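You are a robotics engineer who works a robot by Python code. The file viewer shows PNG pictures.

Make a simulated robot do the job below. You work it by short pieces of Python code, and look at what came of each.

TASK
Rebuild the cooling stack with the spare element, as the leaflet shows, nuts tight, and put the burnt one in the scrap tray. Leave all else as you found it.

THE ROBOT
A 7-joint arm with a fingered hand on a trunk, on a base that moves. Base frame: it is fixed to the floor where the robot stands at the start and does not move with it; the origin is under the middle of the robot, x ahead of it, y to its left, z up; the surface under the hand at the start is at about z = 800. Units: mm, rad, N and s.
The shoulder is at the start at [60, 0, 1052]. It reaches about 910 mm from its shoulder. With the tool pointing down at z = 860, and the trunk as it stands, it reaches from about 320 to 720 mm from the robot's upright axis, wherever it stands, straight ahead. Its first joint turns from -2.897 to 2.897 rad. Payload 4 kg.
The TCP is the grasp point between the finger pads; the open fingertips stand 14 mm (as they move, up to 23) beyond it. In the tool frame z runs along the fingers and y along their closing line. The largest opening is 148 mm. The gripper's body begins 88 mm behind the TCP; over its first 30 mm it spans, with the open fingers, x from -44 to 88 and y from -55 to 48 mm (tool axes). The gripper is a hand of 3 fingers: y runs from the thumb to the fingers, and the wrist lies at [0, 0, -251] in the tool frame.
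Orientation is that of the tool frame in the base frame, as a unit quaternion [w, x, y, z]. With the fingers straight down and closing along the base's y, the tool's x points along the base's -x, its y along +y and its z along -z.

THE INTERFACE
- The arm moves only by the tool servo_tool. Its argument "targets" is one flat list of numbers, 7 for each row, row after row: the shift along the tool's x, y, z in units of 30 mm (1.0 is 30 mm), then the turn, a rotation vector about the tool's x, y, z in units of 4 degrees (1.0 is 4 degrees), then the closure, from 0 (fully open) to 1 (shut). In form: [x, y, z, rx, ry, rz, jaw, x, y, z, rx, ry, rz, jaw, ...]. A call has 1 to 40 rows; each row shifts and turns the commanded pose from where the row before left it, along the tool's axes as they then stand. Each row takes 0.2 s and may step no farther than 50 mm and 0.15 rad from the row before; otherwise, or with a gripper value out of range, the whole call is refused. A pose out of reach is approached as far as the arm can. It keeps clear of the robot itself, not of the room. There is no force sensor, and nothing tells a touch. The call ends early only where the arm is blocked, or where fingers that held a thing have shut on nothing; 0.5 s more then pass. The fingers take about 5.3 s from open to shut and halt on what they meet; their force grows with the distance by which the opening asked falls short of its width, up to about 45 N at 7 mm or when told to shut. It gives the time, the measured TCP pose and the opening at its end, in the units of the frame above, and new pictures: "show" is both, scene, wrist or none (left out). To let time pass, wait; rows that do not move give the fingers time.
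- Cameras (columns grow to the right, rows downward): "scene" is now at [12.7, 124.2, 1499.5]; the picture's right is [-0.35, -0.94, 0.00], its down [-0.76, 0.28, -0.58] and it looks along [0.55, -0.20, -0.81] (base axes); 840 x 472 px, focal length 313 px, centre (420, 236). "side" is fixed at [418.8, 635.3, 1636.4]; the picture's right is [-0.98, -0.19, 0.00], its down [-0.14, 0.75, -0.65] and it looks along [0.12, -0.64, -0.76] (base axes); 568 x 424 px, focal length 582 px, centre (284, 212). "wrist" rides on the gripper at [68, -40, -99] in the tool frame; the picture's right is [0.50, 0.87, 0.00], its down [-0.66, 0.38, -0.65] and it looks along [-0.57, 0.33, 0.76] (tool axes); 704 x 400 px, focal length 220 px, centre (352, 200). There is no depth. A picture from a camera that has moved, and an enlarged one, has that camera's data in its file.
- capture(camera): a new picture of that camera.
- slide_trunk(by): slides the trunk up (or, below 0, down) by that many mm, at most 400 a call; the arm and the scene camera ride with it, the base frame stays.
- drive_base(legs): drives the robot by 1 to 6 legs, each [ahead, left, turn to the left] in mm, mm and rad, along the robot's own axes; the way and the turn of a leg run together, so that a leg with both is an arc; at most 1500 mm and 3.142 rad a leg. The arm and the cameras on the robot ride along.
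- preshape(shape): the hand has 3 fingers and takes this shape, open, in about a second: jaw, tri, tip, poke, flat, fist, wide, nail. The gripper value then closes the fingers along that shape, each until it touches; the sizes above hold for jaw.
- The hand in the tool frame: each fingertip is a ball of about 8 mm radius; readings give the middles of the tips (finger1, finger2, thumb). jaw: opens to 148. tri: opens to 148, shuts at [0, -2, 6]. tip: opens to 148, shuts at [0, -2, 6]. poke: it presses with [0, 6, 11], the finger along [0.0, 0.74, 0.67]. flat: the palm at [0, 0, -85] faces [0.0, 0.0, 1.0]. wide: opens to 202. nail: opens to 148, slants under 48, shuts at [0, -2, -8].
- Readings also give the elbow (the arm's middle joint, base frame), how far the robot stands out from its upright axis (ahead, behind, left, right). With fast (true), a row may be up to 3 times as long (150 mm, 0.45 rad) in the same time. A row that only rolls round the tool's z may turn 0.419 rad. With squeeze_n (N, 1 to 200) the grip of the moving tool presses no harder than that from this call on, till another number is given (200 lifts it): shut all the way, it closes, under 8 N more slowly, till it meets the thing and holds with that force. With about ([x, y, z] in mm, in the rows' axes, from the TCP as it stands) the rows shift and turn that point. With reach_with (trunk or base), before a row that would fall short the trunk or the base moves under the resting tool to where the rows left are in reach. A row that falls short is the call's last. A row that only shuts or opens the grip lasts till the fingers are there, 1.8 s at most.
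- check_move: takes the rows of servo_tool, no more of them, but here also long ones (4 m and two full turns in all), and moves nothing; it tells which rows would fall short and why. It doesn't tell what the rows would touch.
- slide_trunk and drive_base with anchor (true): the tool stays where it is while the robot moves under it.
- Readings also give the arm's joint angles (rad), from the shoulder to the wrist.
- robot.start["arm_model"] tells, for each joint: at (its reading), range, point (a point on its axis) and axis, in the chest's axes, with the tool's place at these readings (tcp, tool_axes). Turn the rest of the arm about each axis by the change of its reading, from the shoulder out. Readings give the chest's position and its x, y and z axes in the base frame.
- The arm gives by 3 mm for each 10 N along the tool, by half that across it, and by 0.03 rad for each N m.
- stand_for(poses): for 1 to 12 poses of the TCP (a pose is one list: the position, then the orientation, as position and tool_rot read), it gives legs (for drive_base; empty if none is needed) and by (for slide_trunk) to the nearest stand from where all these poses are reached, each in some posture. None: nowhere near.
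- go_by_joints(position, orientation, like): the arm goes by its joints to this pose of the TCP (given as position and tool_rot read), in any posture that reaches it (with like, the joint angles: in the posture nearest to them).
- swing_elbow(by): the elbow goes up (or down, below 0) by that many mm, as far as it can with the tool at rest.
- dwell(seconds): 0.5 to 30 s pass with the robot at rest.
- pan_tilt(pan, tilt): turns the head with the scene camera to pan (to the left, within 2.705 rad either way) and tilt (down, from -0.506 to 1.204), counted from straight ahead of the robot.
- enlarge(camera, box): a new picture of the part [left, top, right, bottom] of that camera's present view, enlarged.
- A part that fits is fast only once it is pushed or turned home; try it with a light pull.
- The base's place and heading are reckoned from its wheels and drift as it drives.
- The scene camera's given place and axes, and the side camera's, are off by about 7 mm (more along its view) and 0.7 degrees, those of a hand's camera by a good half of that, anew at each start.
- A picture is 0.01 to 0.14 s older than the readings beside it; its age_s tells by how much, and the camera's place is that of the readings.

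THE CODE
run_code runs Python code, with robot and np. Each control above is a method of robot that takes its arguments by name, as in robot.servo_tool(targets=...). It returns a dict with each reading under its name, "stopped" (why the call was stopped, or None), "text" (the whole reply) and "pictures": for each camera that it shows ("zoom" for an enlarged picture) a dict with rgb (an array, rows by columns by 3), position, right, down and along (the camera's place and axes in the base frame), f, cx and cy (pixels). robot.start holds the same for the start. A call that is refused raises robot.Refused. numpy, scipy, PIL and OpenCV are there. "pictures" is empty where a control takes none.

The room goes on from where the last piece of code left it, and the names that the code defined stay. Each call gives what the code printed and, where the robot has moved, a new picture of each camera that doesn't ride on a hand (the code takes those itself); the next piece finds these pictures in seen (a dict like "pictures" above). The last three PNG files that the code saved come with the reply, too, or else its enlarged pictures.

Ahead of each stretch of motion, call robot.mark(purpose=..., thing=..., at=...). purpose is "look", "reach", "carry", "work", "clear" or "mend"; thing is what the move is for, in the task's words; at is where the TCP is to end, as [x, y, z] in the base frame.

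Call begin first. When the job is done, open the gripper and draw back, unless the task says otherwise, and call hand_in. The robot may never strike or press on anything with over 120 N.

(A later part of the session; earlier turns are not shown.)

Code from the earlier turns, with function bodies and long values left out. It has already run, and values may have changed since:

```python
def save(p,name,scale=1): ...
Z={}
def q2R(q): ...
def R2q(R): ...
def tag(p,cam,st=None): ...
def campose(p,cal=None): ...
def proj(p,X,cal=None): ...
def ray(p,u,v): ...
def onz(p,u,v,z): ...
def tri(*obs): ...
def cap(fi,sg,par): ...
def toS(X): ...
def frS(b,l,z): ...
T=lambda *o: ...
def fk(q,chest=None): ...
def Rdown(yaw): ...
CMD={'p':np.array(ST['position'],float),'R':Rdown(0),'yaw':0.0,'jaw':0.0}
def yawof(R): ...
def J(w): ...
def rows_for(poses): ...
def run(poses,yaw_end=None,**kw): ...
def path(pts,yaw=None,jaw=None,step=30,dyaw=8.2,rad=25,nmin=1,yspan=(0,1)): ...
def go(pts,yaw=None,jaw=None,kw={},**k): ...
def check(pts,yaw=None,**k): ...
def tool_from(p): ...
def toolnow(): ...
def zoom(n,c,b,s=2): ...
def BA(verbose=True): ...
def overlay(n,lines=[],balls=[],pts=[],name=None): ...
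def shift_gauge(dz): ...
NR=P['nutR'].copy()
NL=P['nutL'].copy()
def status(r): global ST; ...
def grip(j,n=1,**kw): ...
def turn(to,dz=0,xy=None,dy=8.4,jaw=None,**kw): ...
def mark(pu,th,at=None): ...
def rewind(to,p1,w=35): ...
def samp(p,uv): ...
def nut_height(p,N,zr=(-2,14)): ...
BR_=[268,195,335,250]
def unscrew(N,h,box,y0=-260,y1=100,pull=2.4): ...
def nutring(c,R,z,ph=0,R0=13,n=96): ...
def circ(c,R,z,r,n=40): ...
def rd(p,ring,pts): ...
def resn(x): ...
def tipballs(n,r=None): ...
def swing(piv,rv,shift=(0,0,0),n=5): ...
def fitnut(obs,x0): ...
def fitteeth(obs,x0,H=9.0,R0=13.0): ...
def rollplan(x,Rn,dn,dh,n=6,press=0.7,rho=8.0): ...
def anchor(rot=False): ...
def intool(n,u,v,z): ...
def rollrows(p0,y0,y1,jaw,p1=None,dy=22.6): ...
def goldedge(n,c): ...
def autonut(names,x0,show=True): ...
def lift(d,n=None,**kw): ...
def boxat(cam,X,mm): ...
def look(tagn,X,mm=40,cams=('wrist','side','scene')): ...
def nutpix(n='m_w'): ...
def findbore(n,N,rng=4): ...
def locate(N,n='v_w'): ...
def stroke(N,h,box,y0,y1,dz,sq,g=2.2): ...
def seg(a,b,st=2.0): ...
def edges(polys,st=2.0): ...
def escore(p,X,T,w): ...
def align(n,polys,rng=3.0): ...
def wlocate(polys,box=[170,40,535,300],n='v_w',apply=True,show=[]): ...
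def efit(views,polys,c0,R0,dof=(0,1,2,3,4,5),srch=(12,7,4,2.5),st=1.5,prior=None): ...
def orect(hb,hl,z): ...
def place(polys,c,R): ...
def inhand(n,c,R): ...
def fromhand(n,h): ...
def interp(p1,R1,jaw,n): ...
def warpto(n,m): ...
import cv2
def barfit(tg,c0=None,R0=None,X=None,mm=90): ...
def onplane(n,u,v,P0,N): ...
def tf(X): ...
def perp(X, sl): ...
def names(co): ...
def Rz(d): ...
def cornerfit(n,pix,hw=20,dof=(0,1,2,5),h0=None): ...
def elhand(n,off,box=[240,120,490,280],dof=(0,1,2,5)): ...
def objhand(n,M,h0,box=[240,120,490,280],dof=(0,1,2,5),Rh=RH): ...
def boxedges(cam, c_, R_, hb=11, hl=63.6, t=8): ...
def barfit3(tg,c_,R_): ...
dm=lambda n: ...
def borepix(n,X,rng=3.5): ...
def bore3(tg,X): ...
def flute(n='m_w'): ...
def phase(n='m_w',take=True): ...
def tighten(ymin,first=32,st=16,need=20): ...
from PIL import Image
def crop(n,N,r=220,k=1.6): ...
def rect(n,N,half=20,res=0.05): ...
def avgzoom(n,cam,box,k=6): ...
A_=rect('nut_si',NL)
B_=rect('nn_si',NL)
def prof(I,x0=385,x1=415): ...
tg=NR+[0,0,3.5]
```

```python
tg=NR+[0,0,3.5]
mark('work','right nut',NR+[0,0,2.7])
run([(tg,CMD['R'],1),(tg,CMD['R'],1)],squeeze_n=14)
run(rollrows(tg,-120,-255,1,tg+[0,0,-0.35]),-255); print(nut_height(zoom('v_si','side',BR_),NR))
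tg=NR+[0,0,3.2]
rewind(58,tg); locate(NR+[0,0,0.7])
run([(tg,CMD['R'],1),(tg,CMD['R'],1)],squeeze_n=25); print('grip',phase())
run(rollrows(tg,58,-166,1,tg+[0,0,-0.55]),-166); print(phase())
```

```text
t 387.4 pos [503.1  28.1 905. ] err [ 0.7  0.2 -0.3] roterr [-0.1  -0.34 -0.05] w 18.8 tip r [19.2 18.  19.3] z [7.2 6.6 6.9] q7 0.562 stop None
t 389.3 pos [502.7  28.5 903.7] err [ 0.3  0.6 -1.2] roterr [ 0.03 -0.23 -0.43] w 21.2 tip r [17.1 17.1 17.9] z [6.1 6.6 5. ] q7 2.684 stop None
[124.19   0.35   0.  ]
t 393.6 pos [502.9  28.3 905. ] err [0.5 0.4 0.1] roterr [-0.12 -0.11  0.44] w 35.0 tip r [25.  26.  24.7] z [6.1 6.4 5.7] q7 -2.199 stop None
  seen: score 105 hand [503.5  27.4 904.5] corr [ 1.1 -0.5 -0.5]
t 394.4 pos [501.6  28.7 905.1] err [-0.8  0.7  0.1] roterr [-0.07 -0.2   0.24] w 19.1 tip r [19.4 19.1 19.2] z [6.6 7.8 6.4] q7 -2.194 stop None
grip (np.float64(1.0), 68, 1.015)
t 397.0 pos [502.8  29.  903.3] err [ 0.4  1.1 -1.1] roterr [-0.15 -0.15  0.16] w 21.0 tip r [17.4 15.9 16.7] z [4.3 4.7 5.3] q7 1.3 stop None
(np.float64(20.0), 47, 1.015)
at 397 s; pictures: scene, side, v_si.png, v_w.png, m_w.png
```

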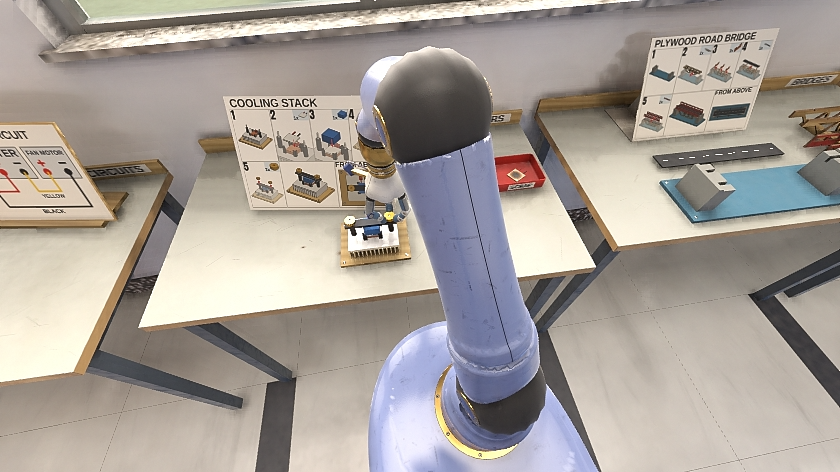

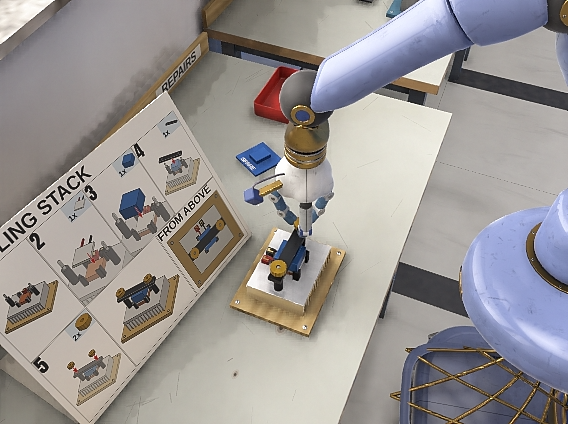

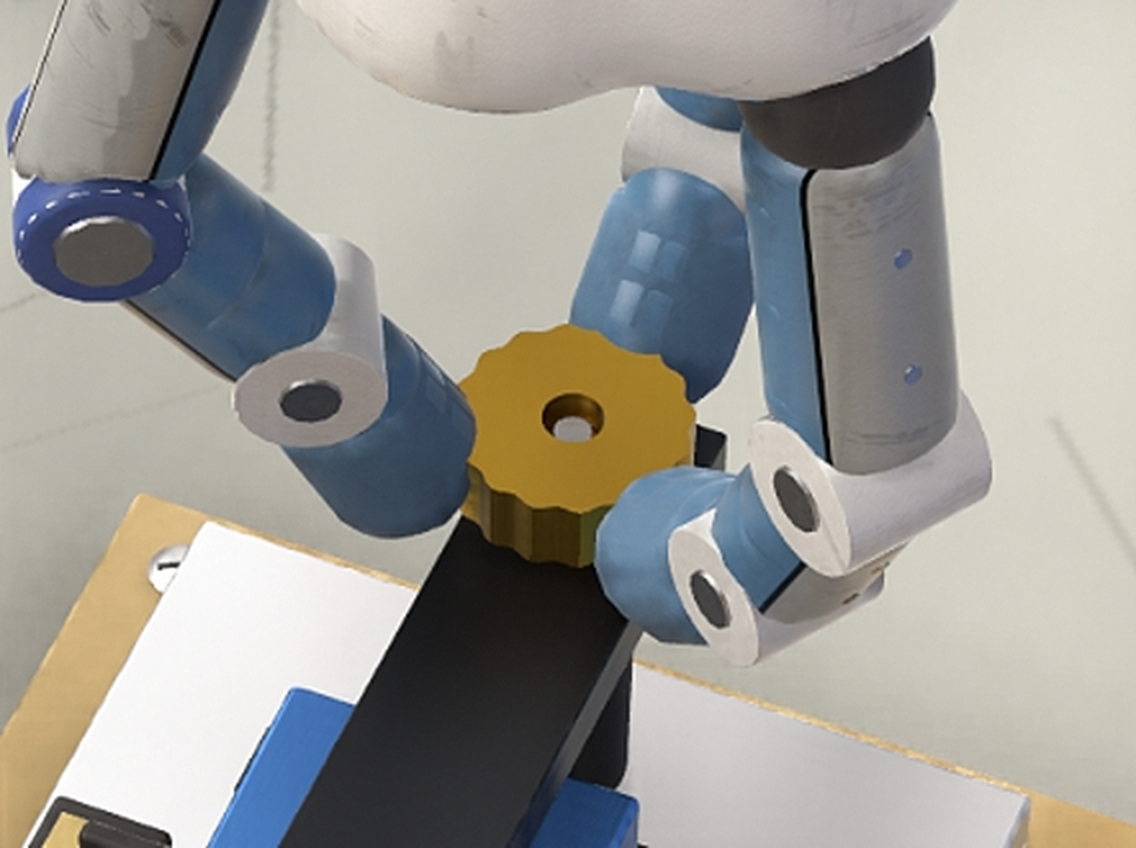

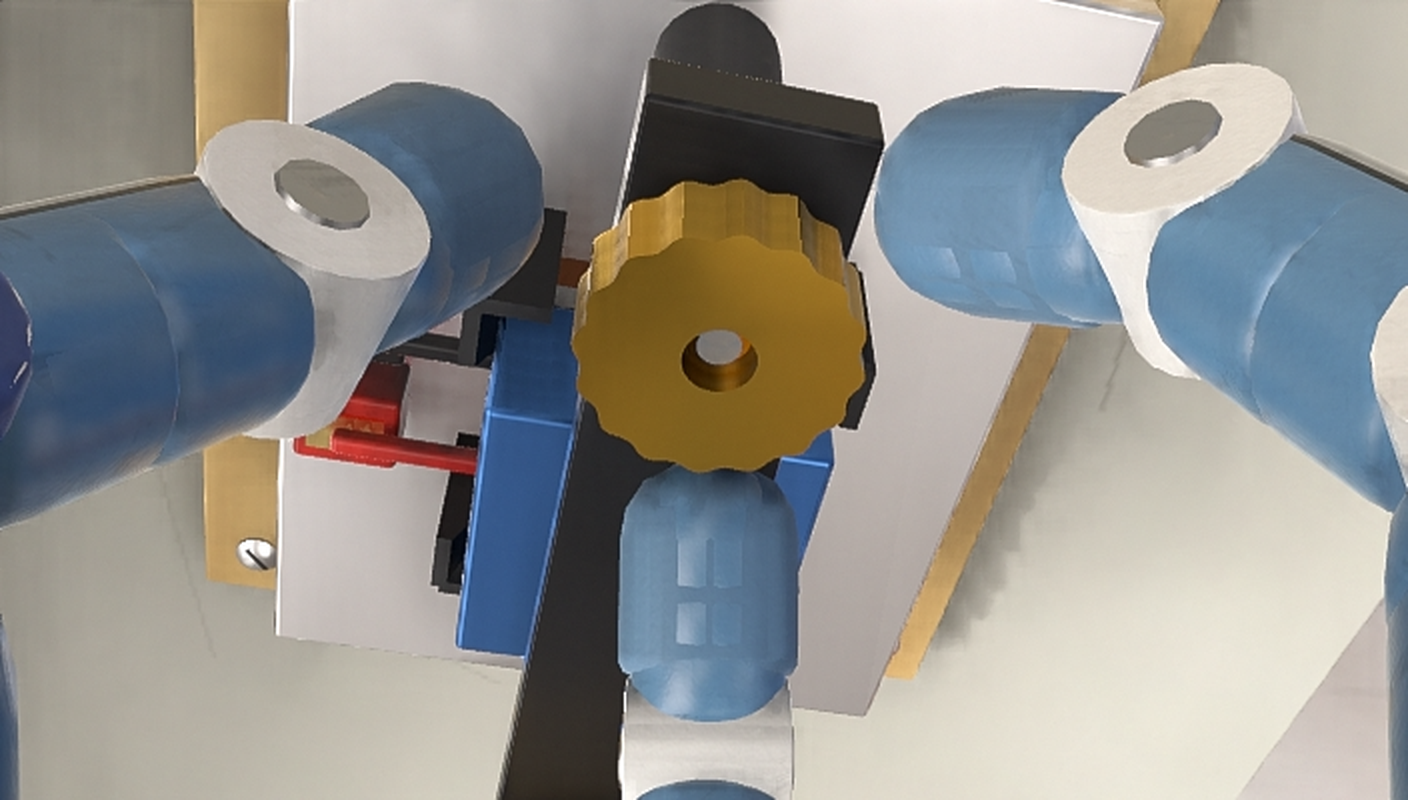

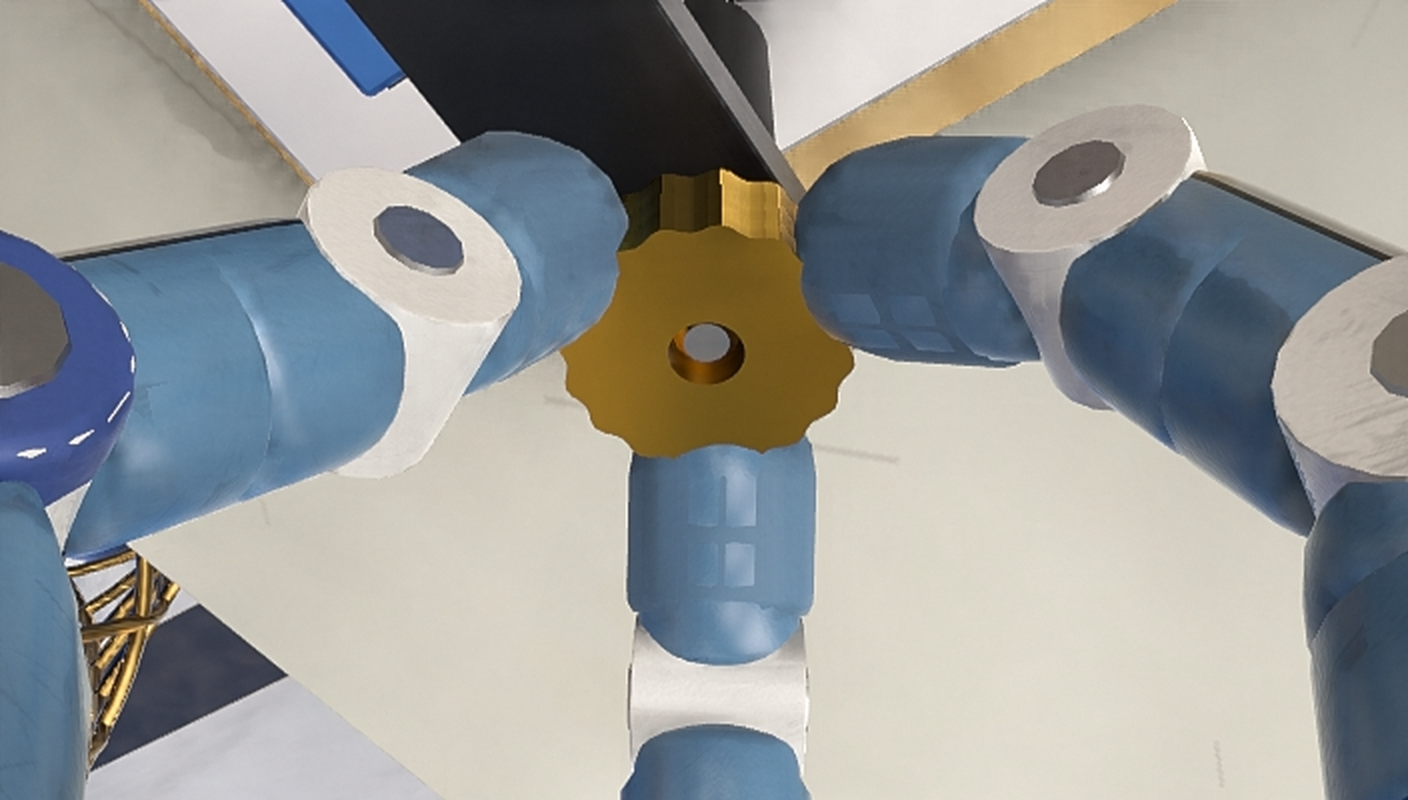

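```python
STRIP=[]
def tighten(ymin,st=16,need=14):
    ph=phase()[0]; tot=0; STRIP.append(Z['m_w']['rgb'][50:290,252:452].copy())
    while CMD['yaw']-st>=ymin:
        turn(CMD['yaw']-st); q=phase(); lag=(ph-q[0]+3.0)%22.5-3.0; ph=q[0]; tot+=lag
        STRIP.append(Z['m_w']['rgb'][50:290,252:452].copy())
        print('   yaw',CMD['yaw'],'phase',q,'lag',lag,'total',tot)
        if tot>=need or q[1]<25: break
    Image.fromarray(cv2.resize(np.hstack(STRIP[-5:]),None,fx=1.8,fy=1.8,interpolation=cv2.INTER_CUBIC)).save('strip.png')
    return tot
tighten(-232)
```

```text
t 397.8 pos [502.4  27.8 901.6] err [ 0.1 -0.1 -2.9] roterr [0.05 0.15 0.05] w 21.1 tip r [17.4 15.9 16.7] z [4.3 4.7 5.3] q7 1.55 stop None
   yaw -182 phase (np.float64(20.5), 45, 1.015) lag -0.5 total -0.5
t 398.5 pos [501.8  28.4 903.2] err [-0.6  0.5 -1.3] roterr [-0.09 -0.18  0.03] w 21.1 tip r [17.1 15.9 16.7] z [5.  4.7 5.3] q7 1.801 stop None
   yaw -198 phase (np.float64(19.0), 46, 1.015) lag 1.5 total 1.0
t 399.2 pos [501.7  28.7 902.6] err [-0.7  0.8 -1.8] roterr [0.   0.08 0.33] w 21.1 tip r [17.1 15.9 16.7] z [5.  4.7 5.3] q7 2.044 stop None
   yaw -214 phase (np.float64(17.5), 49, 1.015) lag 1.5 total 2.5
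t 399.9 pos [500.   28.1 903.3] err [-2.4  0.2 -1.1] roterr [-0.02 -0.07  0.48] w 21.1 tip r [17.9 16.1 18. ] z [4.8 5.7 4.6] q7 2.29 stop None
   yaw -230 phase (np.float64(14.0), 47, 1.015) lag 3.5 total 6.0
at 400 s; pictures: scene, side, m_w.png, strip.png
```

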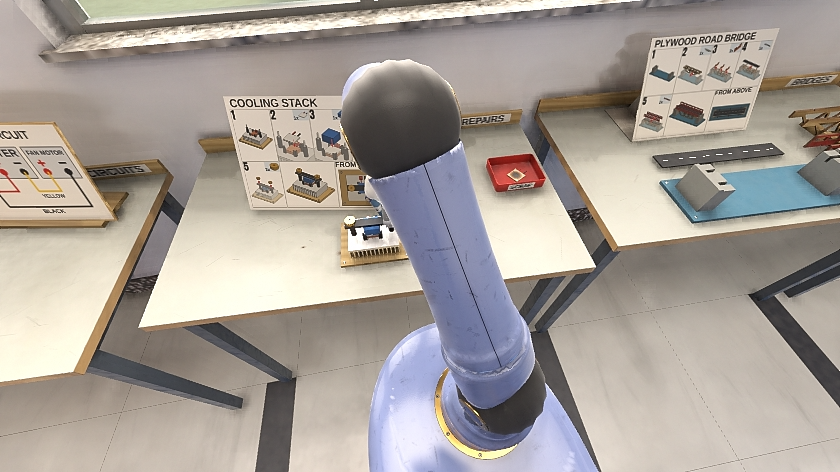

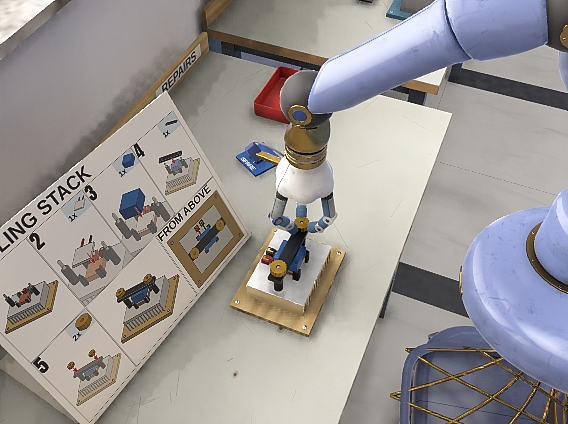

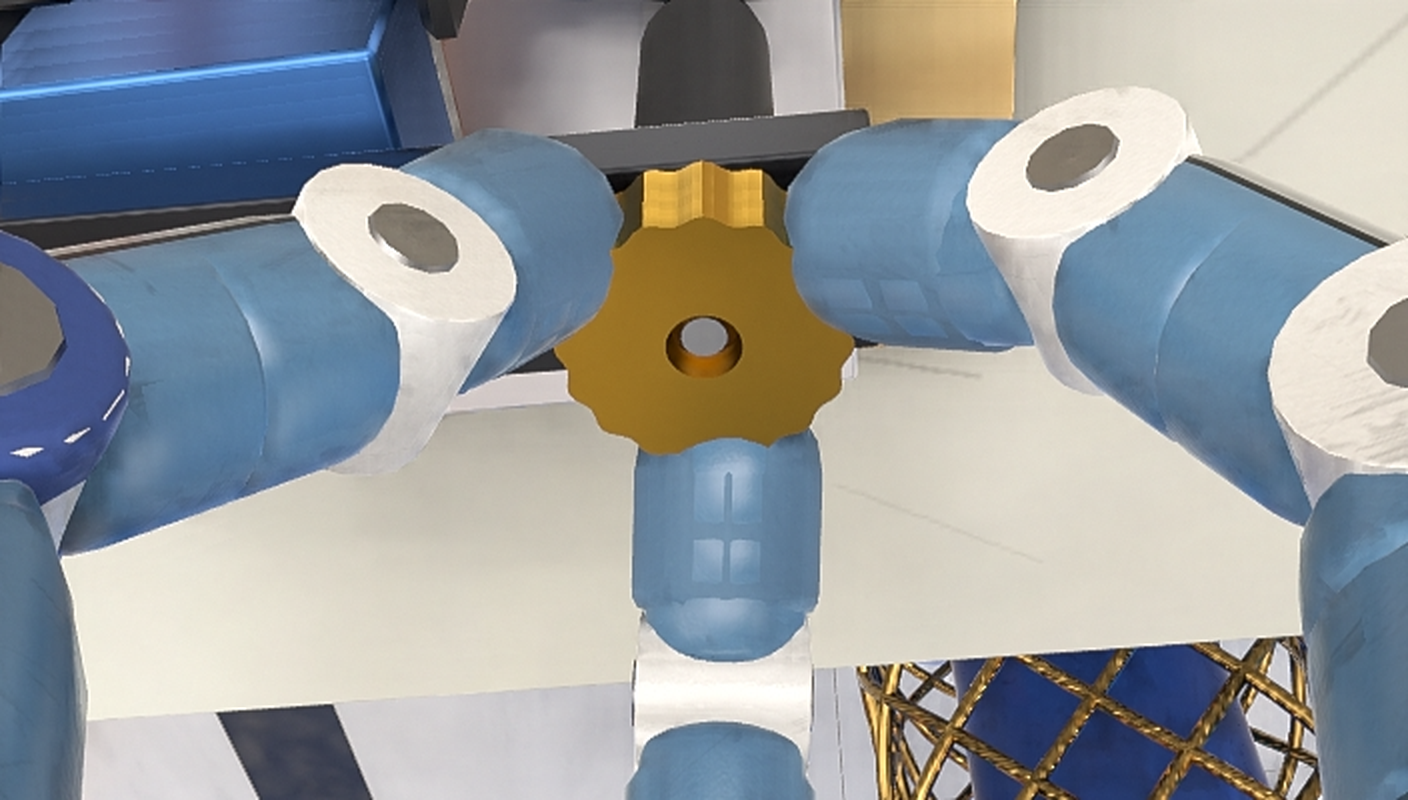

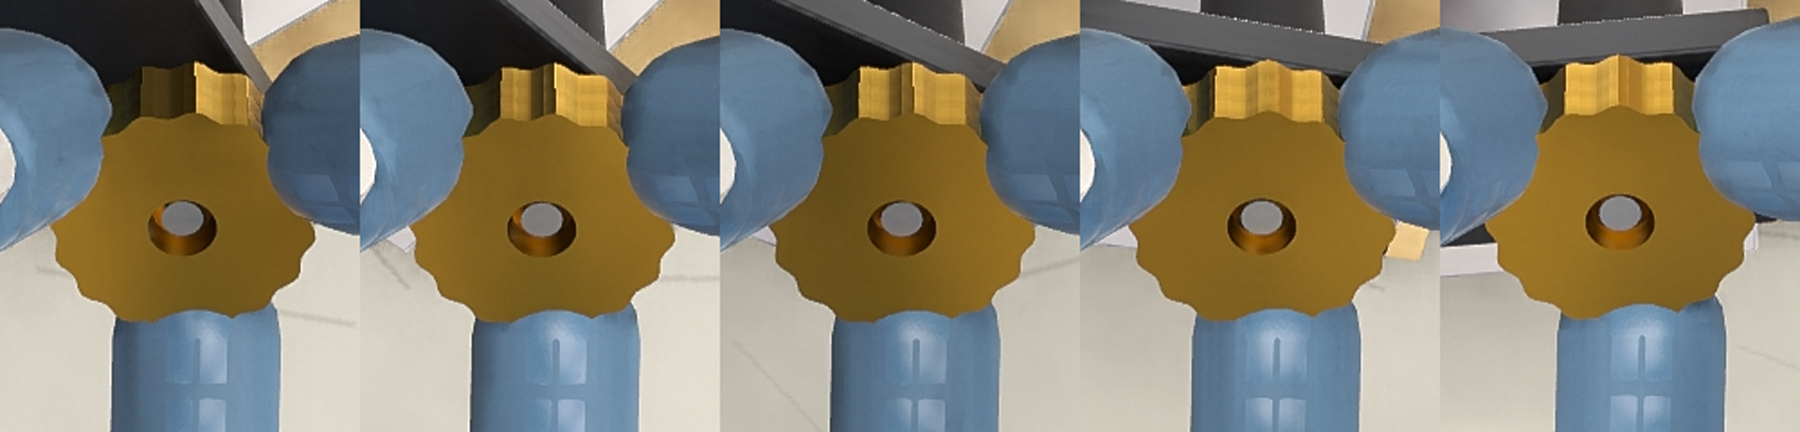

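```python
v=Z['top_si']; s=v['f']/582; H,W=v['rgb'].shape[:2]; l=284-v['cx']/s; t=212-v['cy']/s; TB=[round(l),round(t),round(l+W/s),round(t+H/s)]; print(l,t,l+W/s,t+H/s)
def edges(I):
    p=prof(I); out=[]
    for ch,(a,b) in [(0,(335,372)),(2,(375,412)),(2,(435,478))]:
        s=p[a:b,ch]; m=(s[:4].mean()+s[-4:].mean())/2; i=np.where(np.diff(np.sign(s-m))!=0)[0][0]; out.append(round(float((a+i+(m-s[i])/(s[i+1]-s[i])-400)*0.05),3))
    return out
def absphase(n,N,h=-0.3):
    """clockwise flute phase in the base frame"""
    q=Z[n]; X=N+[0,0,h]; a=np.linspace(0,2*np.pi,720,endpoint=False); ring=np.stack([np.cos(a),-np.sin(a),0*a],1); best=(-1,0)
    for s in (1.0,1.01):
        for ph in np.arange(0,22.5,0.25):
            r=s*(12.5+0.55-0.87*np.abs(np.sin(8*(a-np.radians(ph)))))[:,None]
            o=samp(q,proj(q,X+(r+0.25)*ring)); i=samp(q,proj(q,X+(r-0.25)*ring)); v=np.minimum(np.abs(o-i).sum(1),200).mean()
            if v>best[0]: best=(v,ph)
    return float(best[1]),round(best[0])
avgzoom('tn_si','side',TB); avgzoom('rn_si','side',[275,203,329,243])
Is=[rect(n,NR) for n in ('top_si','tn_si','rn_si')]
for n,I in zip(('top_si','tn_si','rn_si'),Is): print(n,edges(I),absphase(n,NR))
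for n in ('top_si','nut_si','tn_si','nn_si'): print('left',n,edges(rect(n,NL)),absphase(n,NL))
Image.fromarray(np.clip(np.hstack([I[100:900,100:700] for I in Is]),0,255).astype(np.uint8)).save('cmp.png')
```

```text
229.76823002077185 210.0063408767902 350.2361429977042 299.9330928173172
top_si [-2.331, -0.326, 2.821] (12.75, 145)
tn_si [-2.288, -0.325, 2.657] (18.75, 97)
rn_si [-2.328, -0.383, 2.695] (18.25, 100)
left top_si [-2.383, -0.432, 2.88] (12.75, 148)
left nut_si [-2.476, -0.46, 2.8] (12.75, 118)
left tn_si [-2.327, -0.431, 2.789] (14.75, 119)
left nn_si [-2.484, -0.477, 2.783] (14.25, 104)
at 400 s; pictures: tn_si.png, rn_si.png, cmp.png
```

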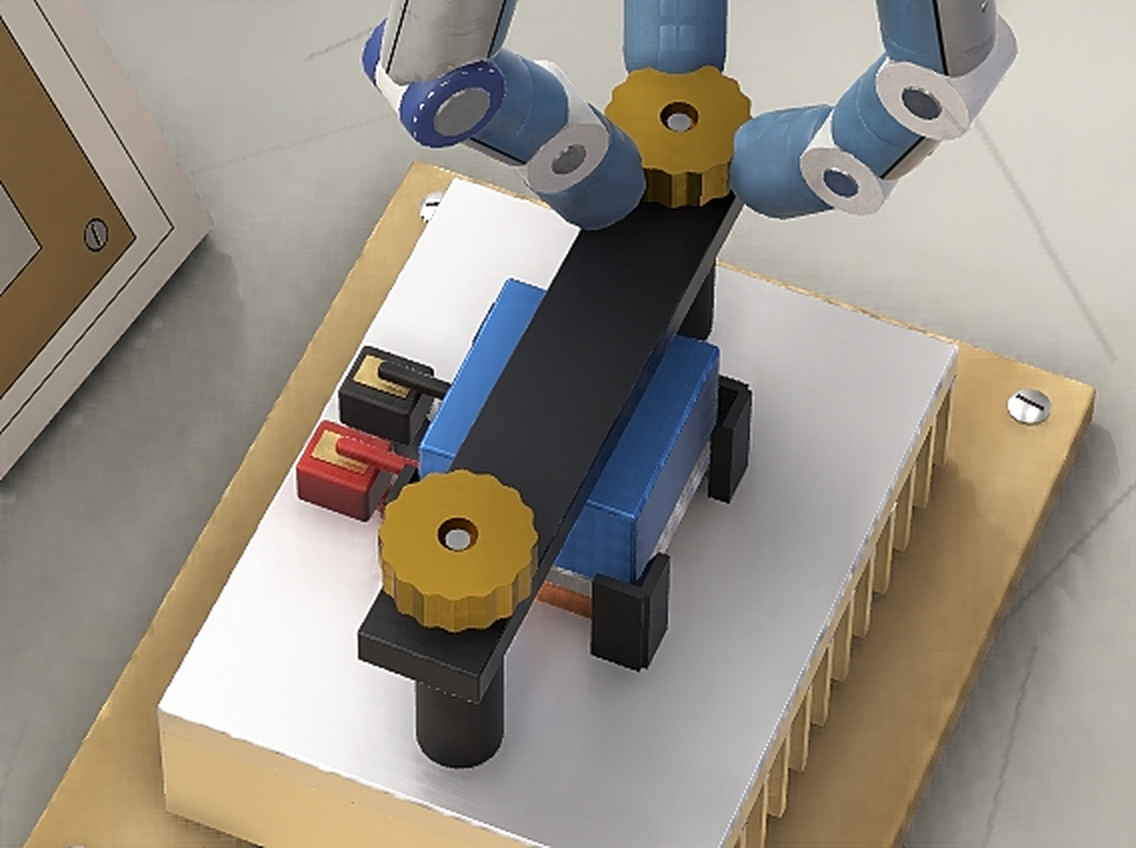

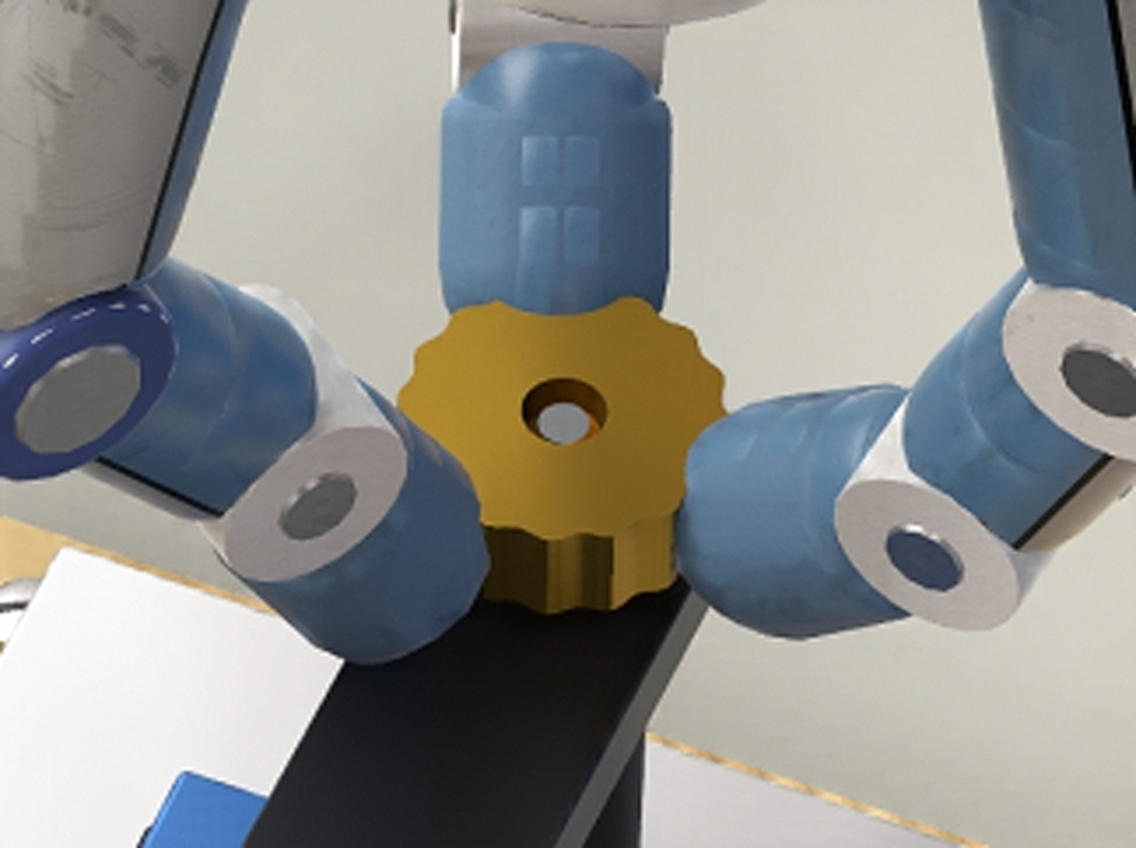

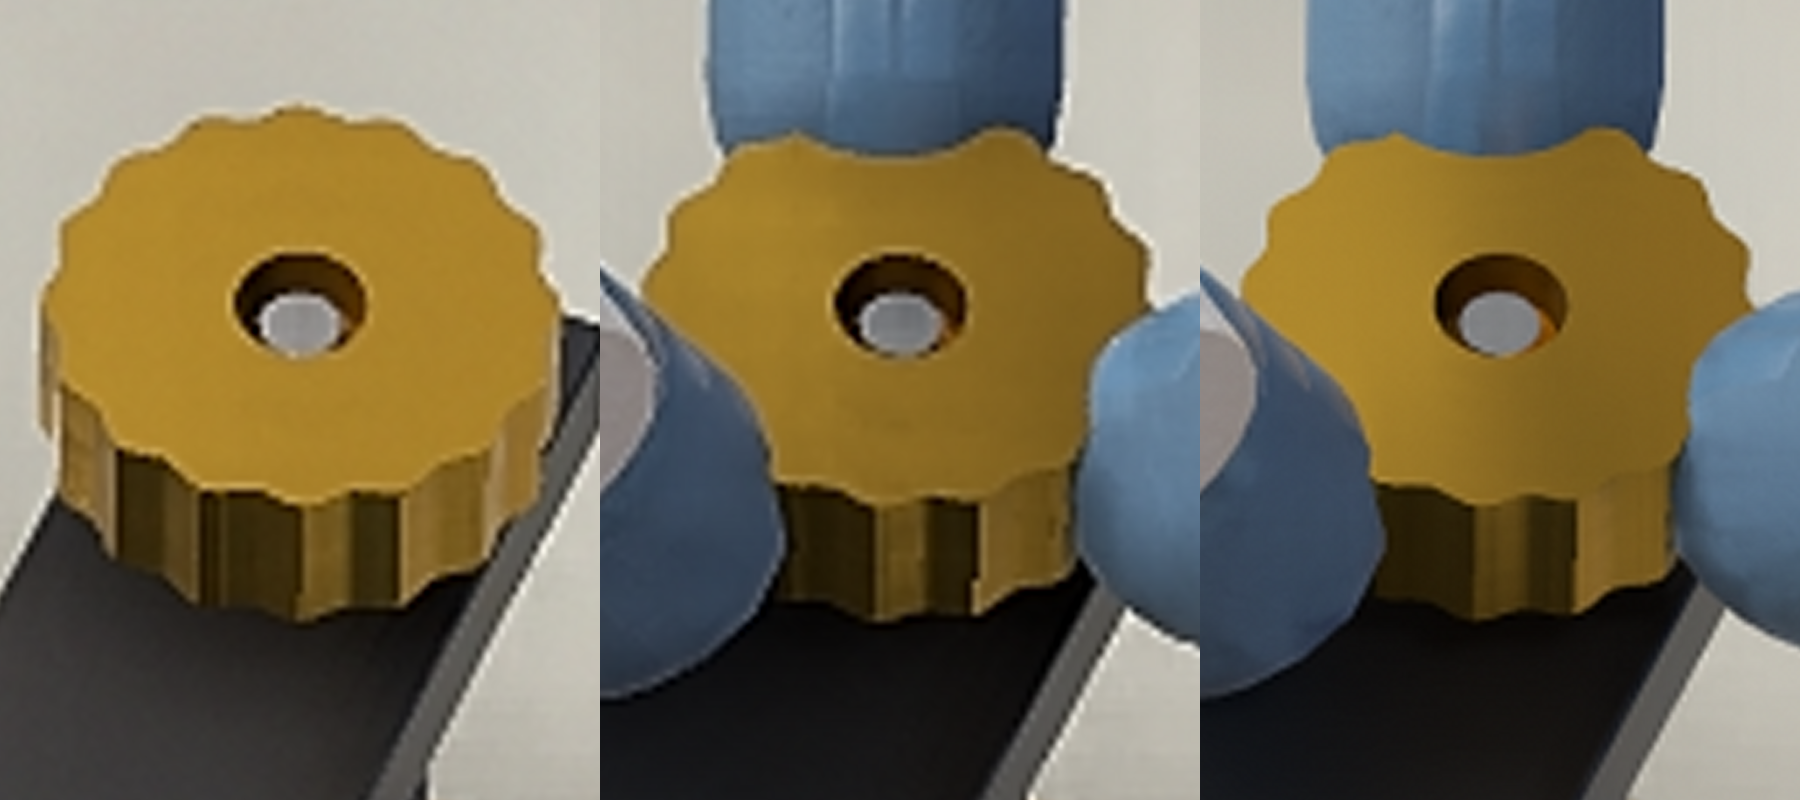

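```python
ph=18.25
for k in range(4):
    turn(CMD['yaw']-8); zoom('rn_si','side',[275,203,329,243]); a=absphase('rn_si',NR); q=phase()
    d=(a[0]-ph+5)%22.5-5; ph=a[0]; print('   yaw',CMD['yaw'],'abs',a,'moved',d,'rel',q,edges(rect('rn_si',NR)))
    if d<2.5 or q[1]<25: break
```

```text
t 400.4 pos [500.3  28.7 902.9] err [-2.1  0.8 -1.5] roterr [0.06 0.08 0.44] w 21.3 tip r [17.9 16.1 18. ] z [4.8 5.7 4.6] q7 2.412 stop None
   yaw -238 abs (2.75, 104) moved 7.0 rel (np.float64(13.0), 49, 1.015) [-2.316, -0.386, 2.69]
t 401.0 pos [500.7  28.3 902.4] err [-1.7  0.4 -2. ] roterr [0.13 0.01 0.7 ] w 21.1 tip r [17.9 17.2 18. ] z [4.8 5.4 4.6] q7 2.532 stop None
   yaw -246 abs (8.25, 111) moved 5.5 rel (np.float64(10.5), 52, 1.015) [-2.313, -0.383, 2.682]
t 401.7 pos [507.6  25.5 903.6] err [ 5.2 -2.4 -0.9] roterr [ 0.13 -0.67 -0.  ] w 18.0 tip r [15.4 15.7 13.2] z [ 3.8 -1.5  3.9] q7 2.658 stop None
   yaw -254 abs (7.5, 51) moved -0.75 rel (np.float64(0.5), 15, 0.985) [-2.571, -0.871, 2.542]
at 402 s; pictures: scene, side, rn_si.png, m_w.png
```

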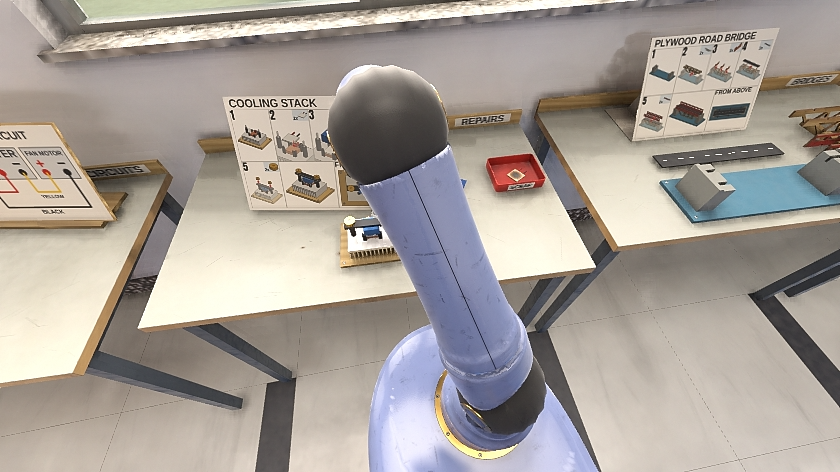

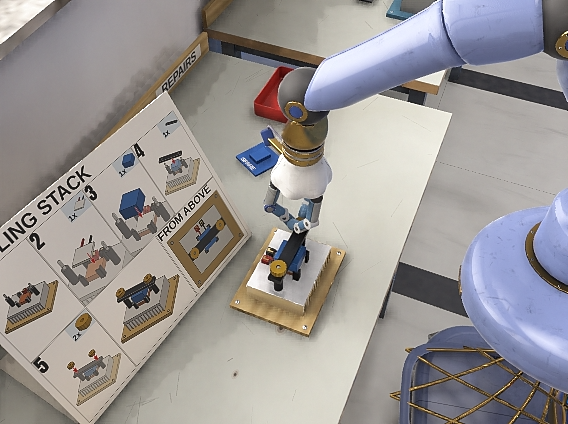

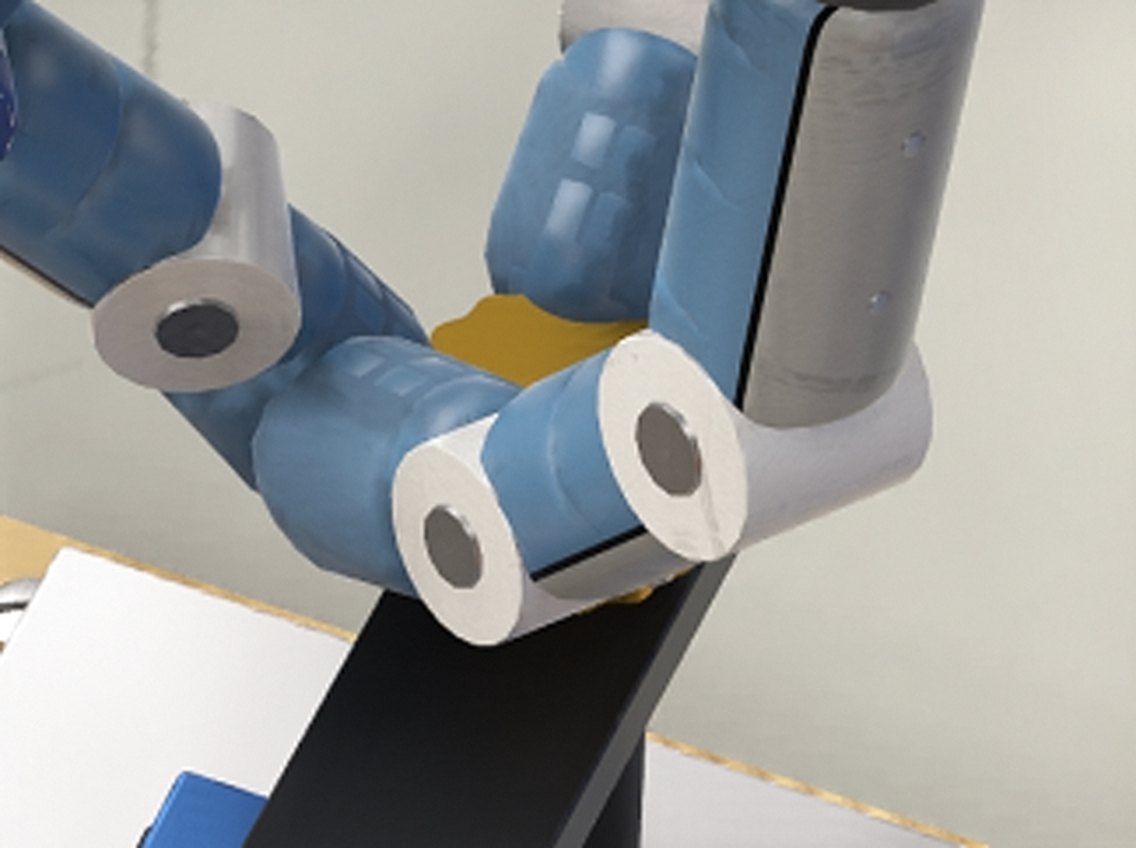

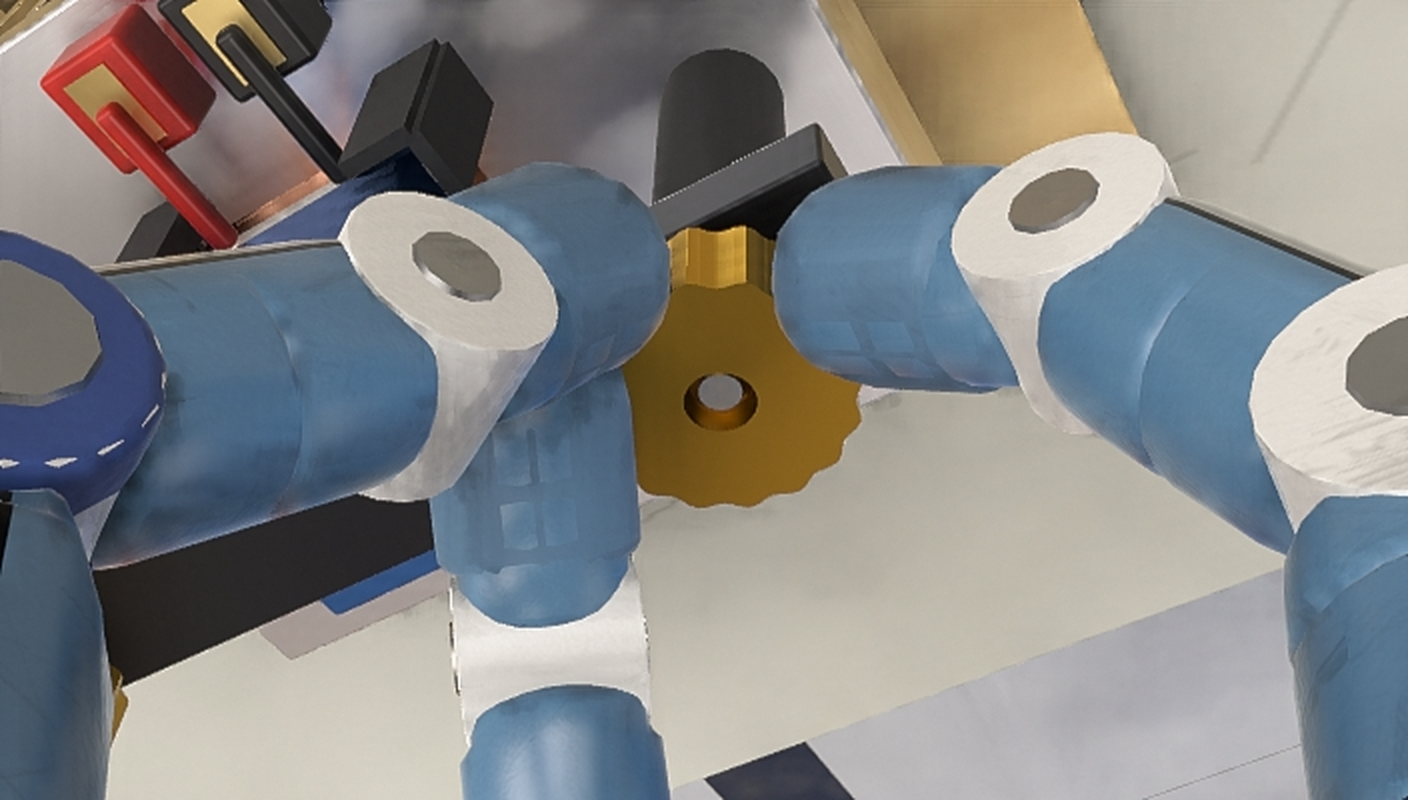

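```python
p0=CMD['p'].copy()
mark('clear','right nut',p0)
run([(p0,CMD['R'],J(38))])
avgzoom('tn_si','side',TB); avgzoom('rn_si','side',[275,203,329,243]); avgzoom('nn_si','side',[253,250,307,290])
Is=[rect(n,NR) for n in ('top_si','tn_si','rn_si')]
for n,I in zip(('top_si','tn_si','rn_si'),Is): print(n,edges(I),absphase(n,NR))
for n in ('top_si','nut_si','tn_si','nn_si'): print('left',n,edges(rect(n,NL)),absphase(n,NL))
Image.fromarray(np.clip(np.hstack([I[100:900,100:700] for I in Is]),0,255).astype(np.uint8)).save('cmp.png')
```

```text
t 403.1 pos [500.9  27.4 904.2] err [-1.5 -0.5 -0.2] roterr [ 0.18 -0.18  0.12] w 38.7 tip r [27.2 27.3 26.9] z [6.  5.6 6.4] q7 2.663 stop None
top_si [-2.331, -0.326, 2.821] (12.75, 145)
tn_si [-2.315, -0.332, 2.843] (7.75, 145)
rn_si [-2.363, -0.383, 2.688] (7.25, 150)
left top_si [-2.383, -0.432, 2.88] (12.75, 148)
left nut_si [-2.476, -0.46, 2.8] (12.75, 118)
left tn_si [-2.367, -0.431, 2.917] (14.5, 136)
left nn_si [-2.488, -0.479, 2.781] (14.5, 104)
at 403 s; pictures: scene, side, rn_si.png, nn_si.png, cmp.png
```

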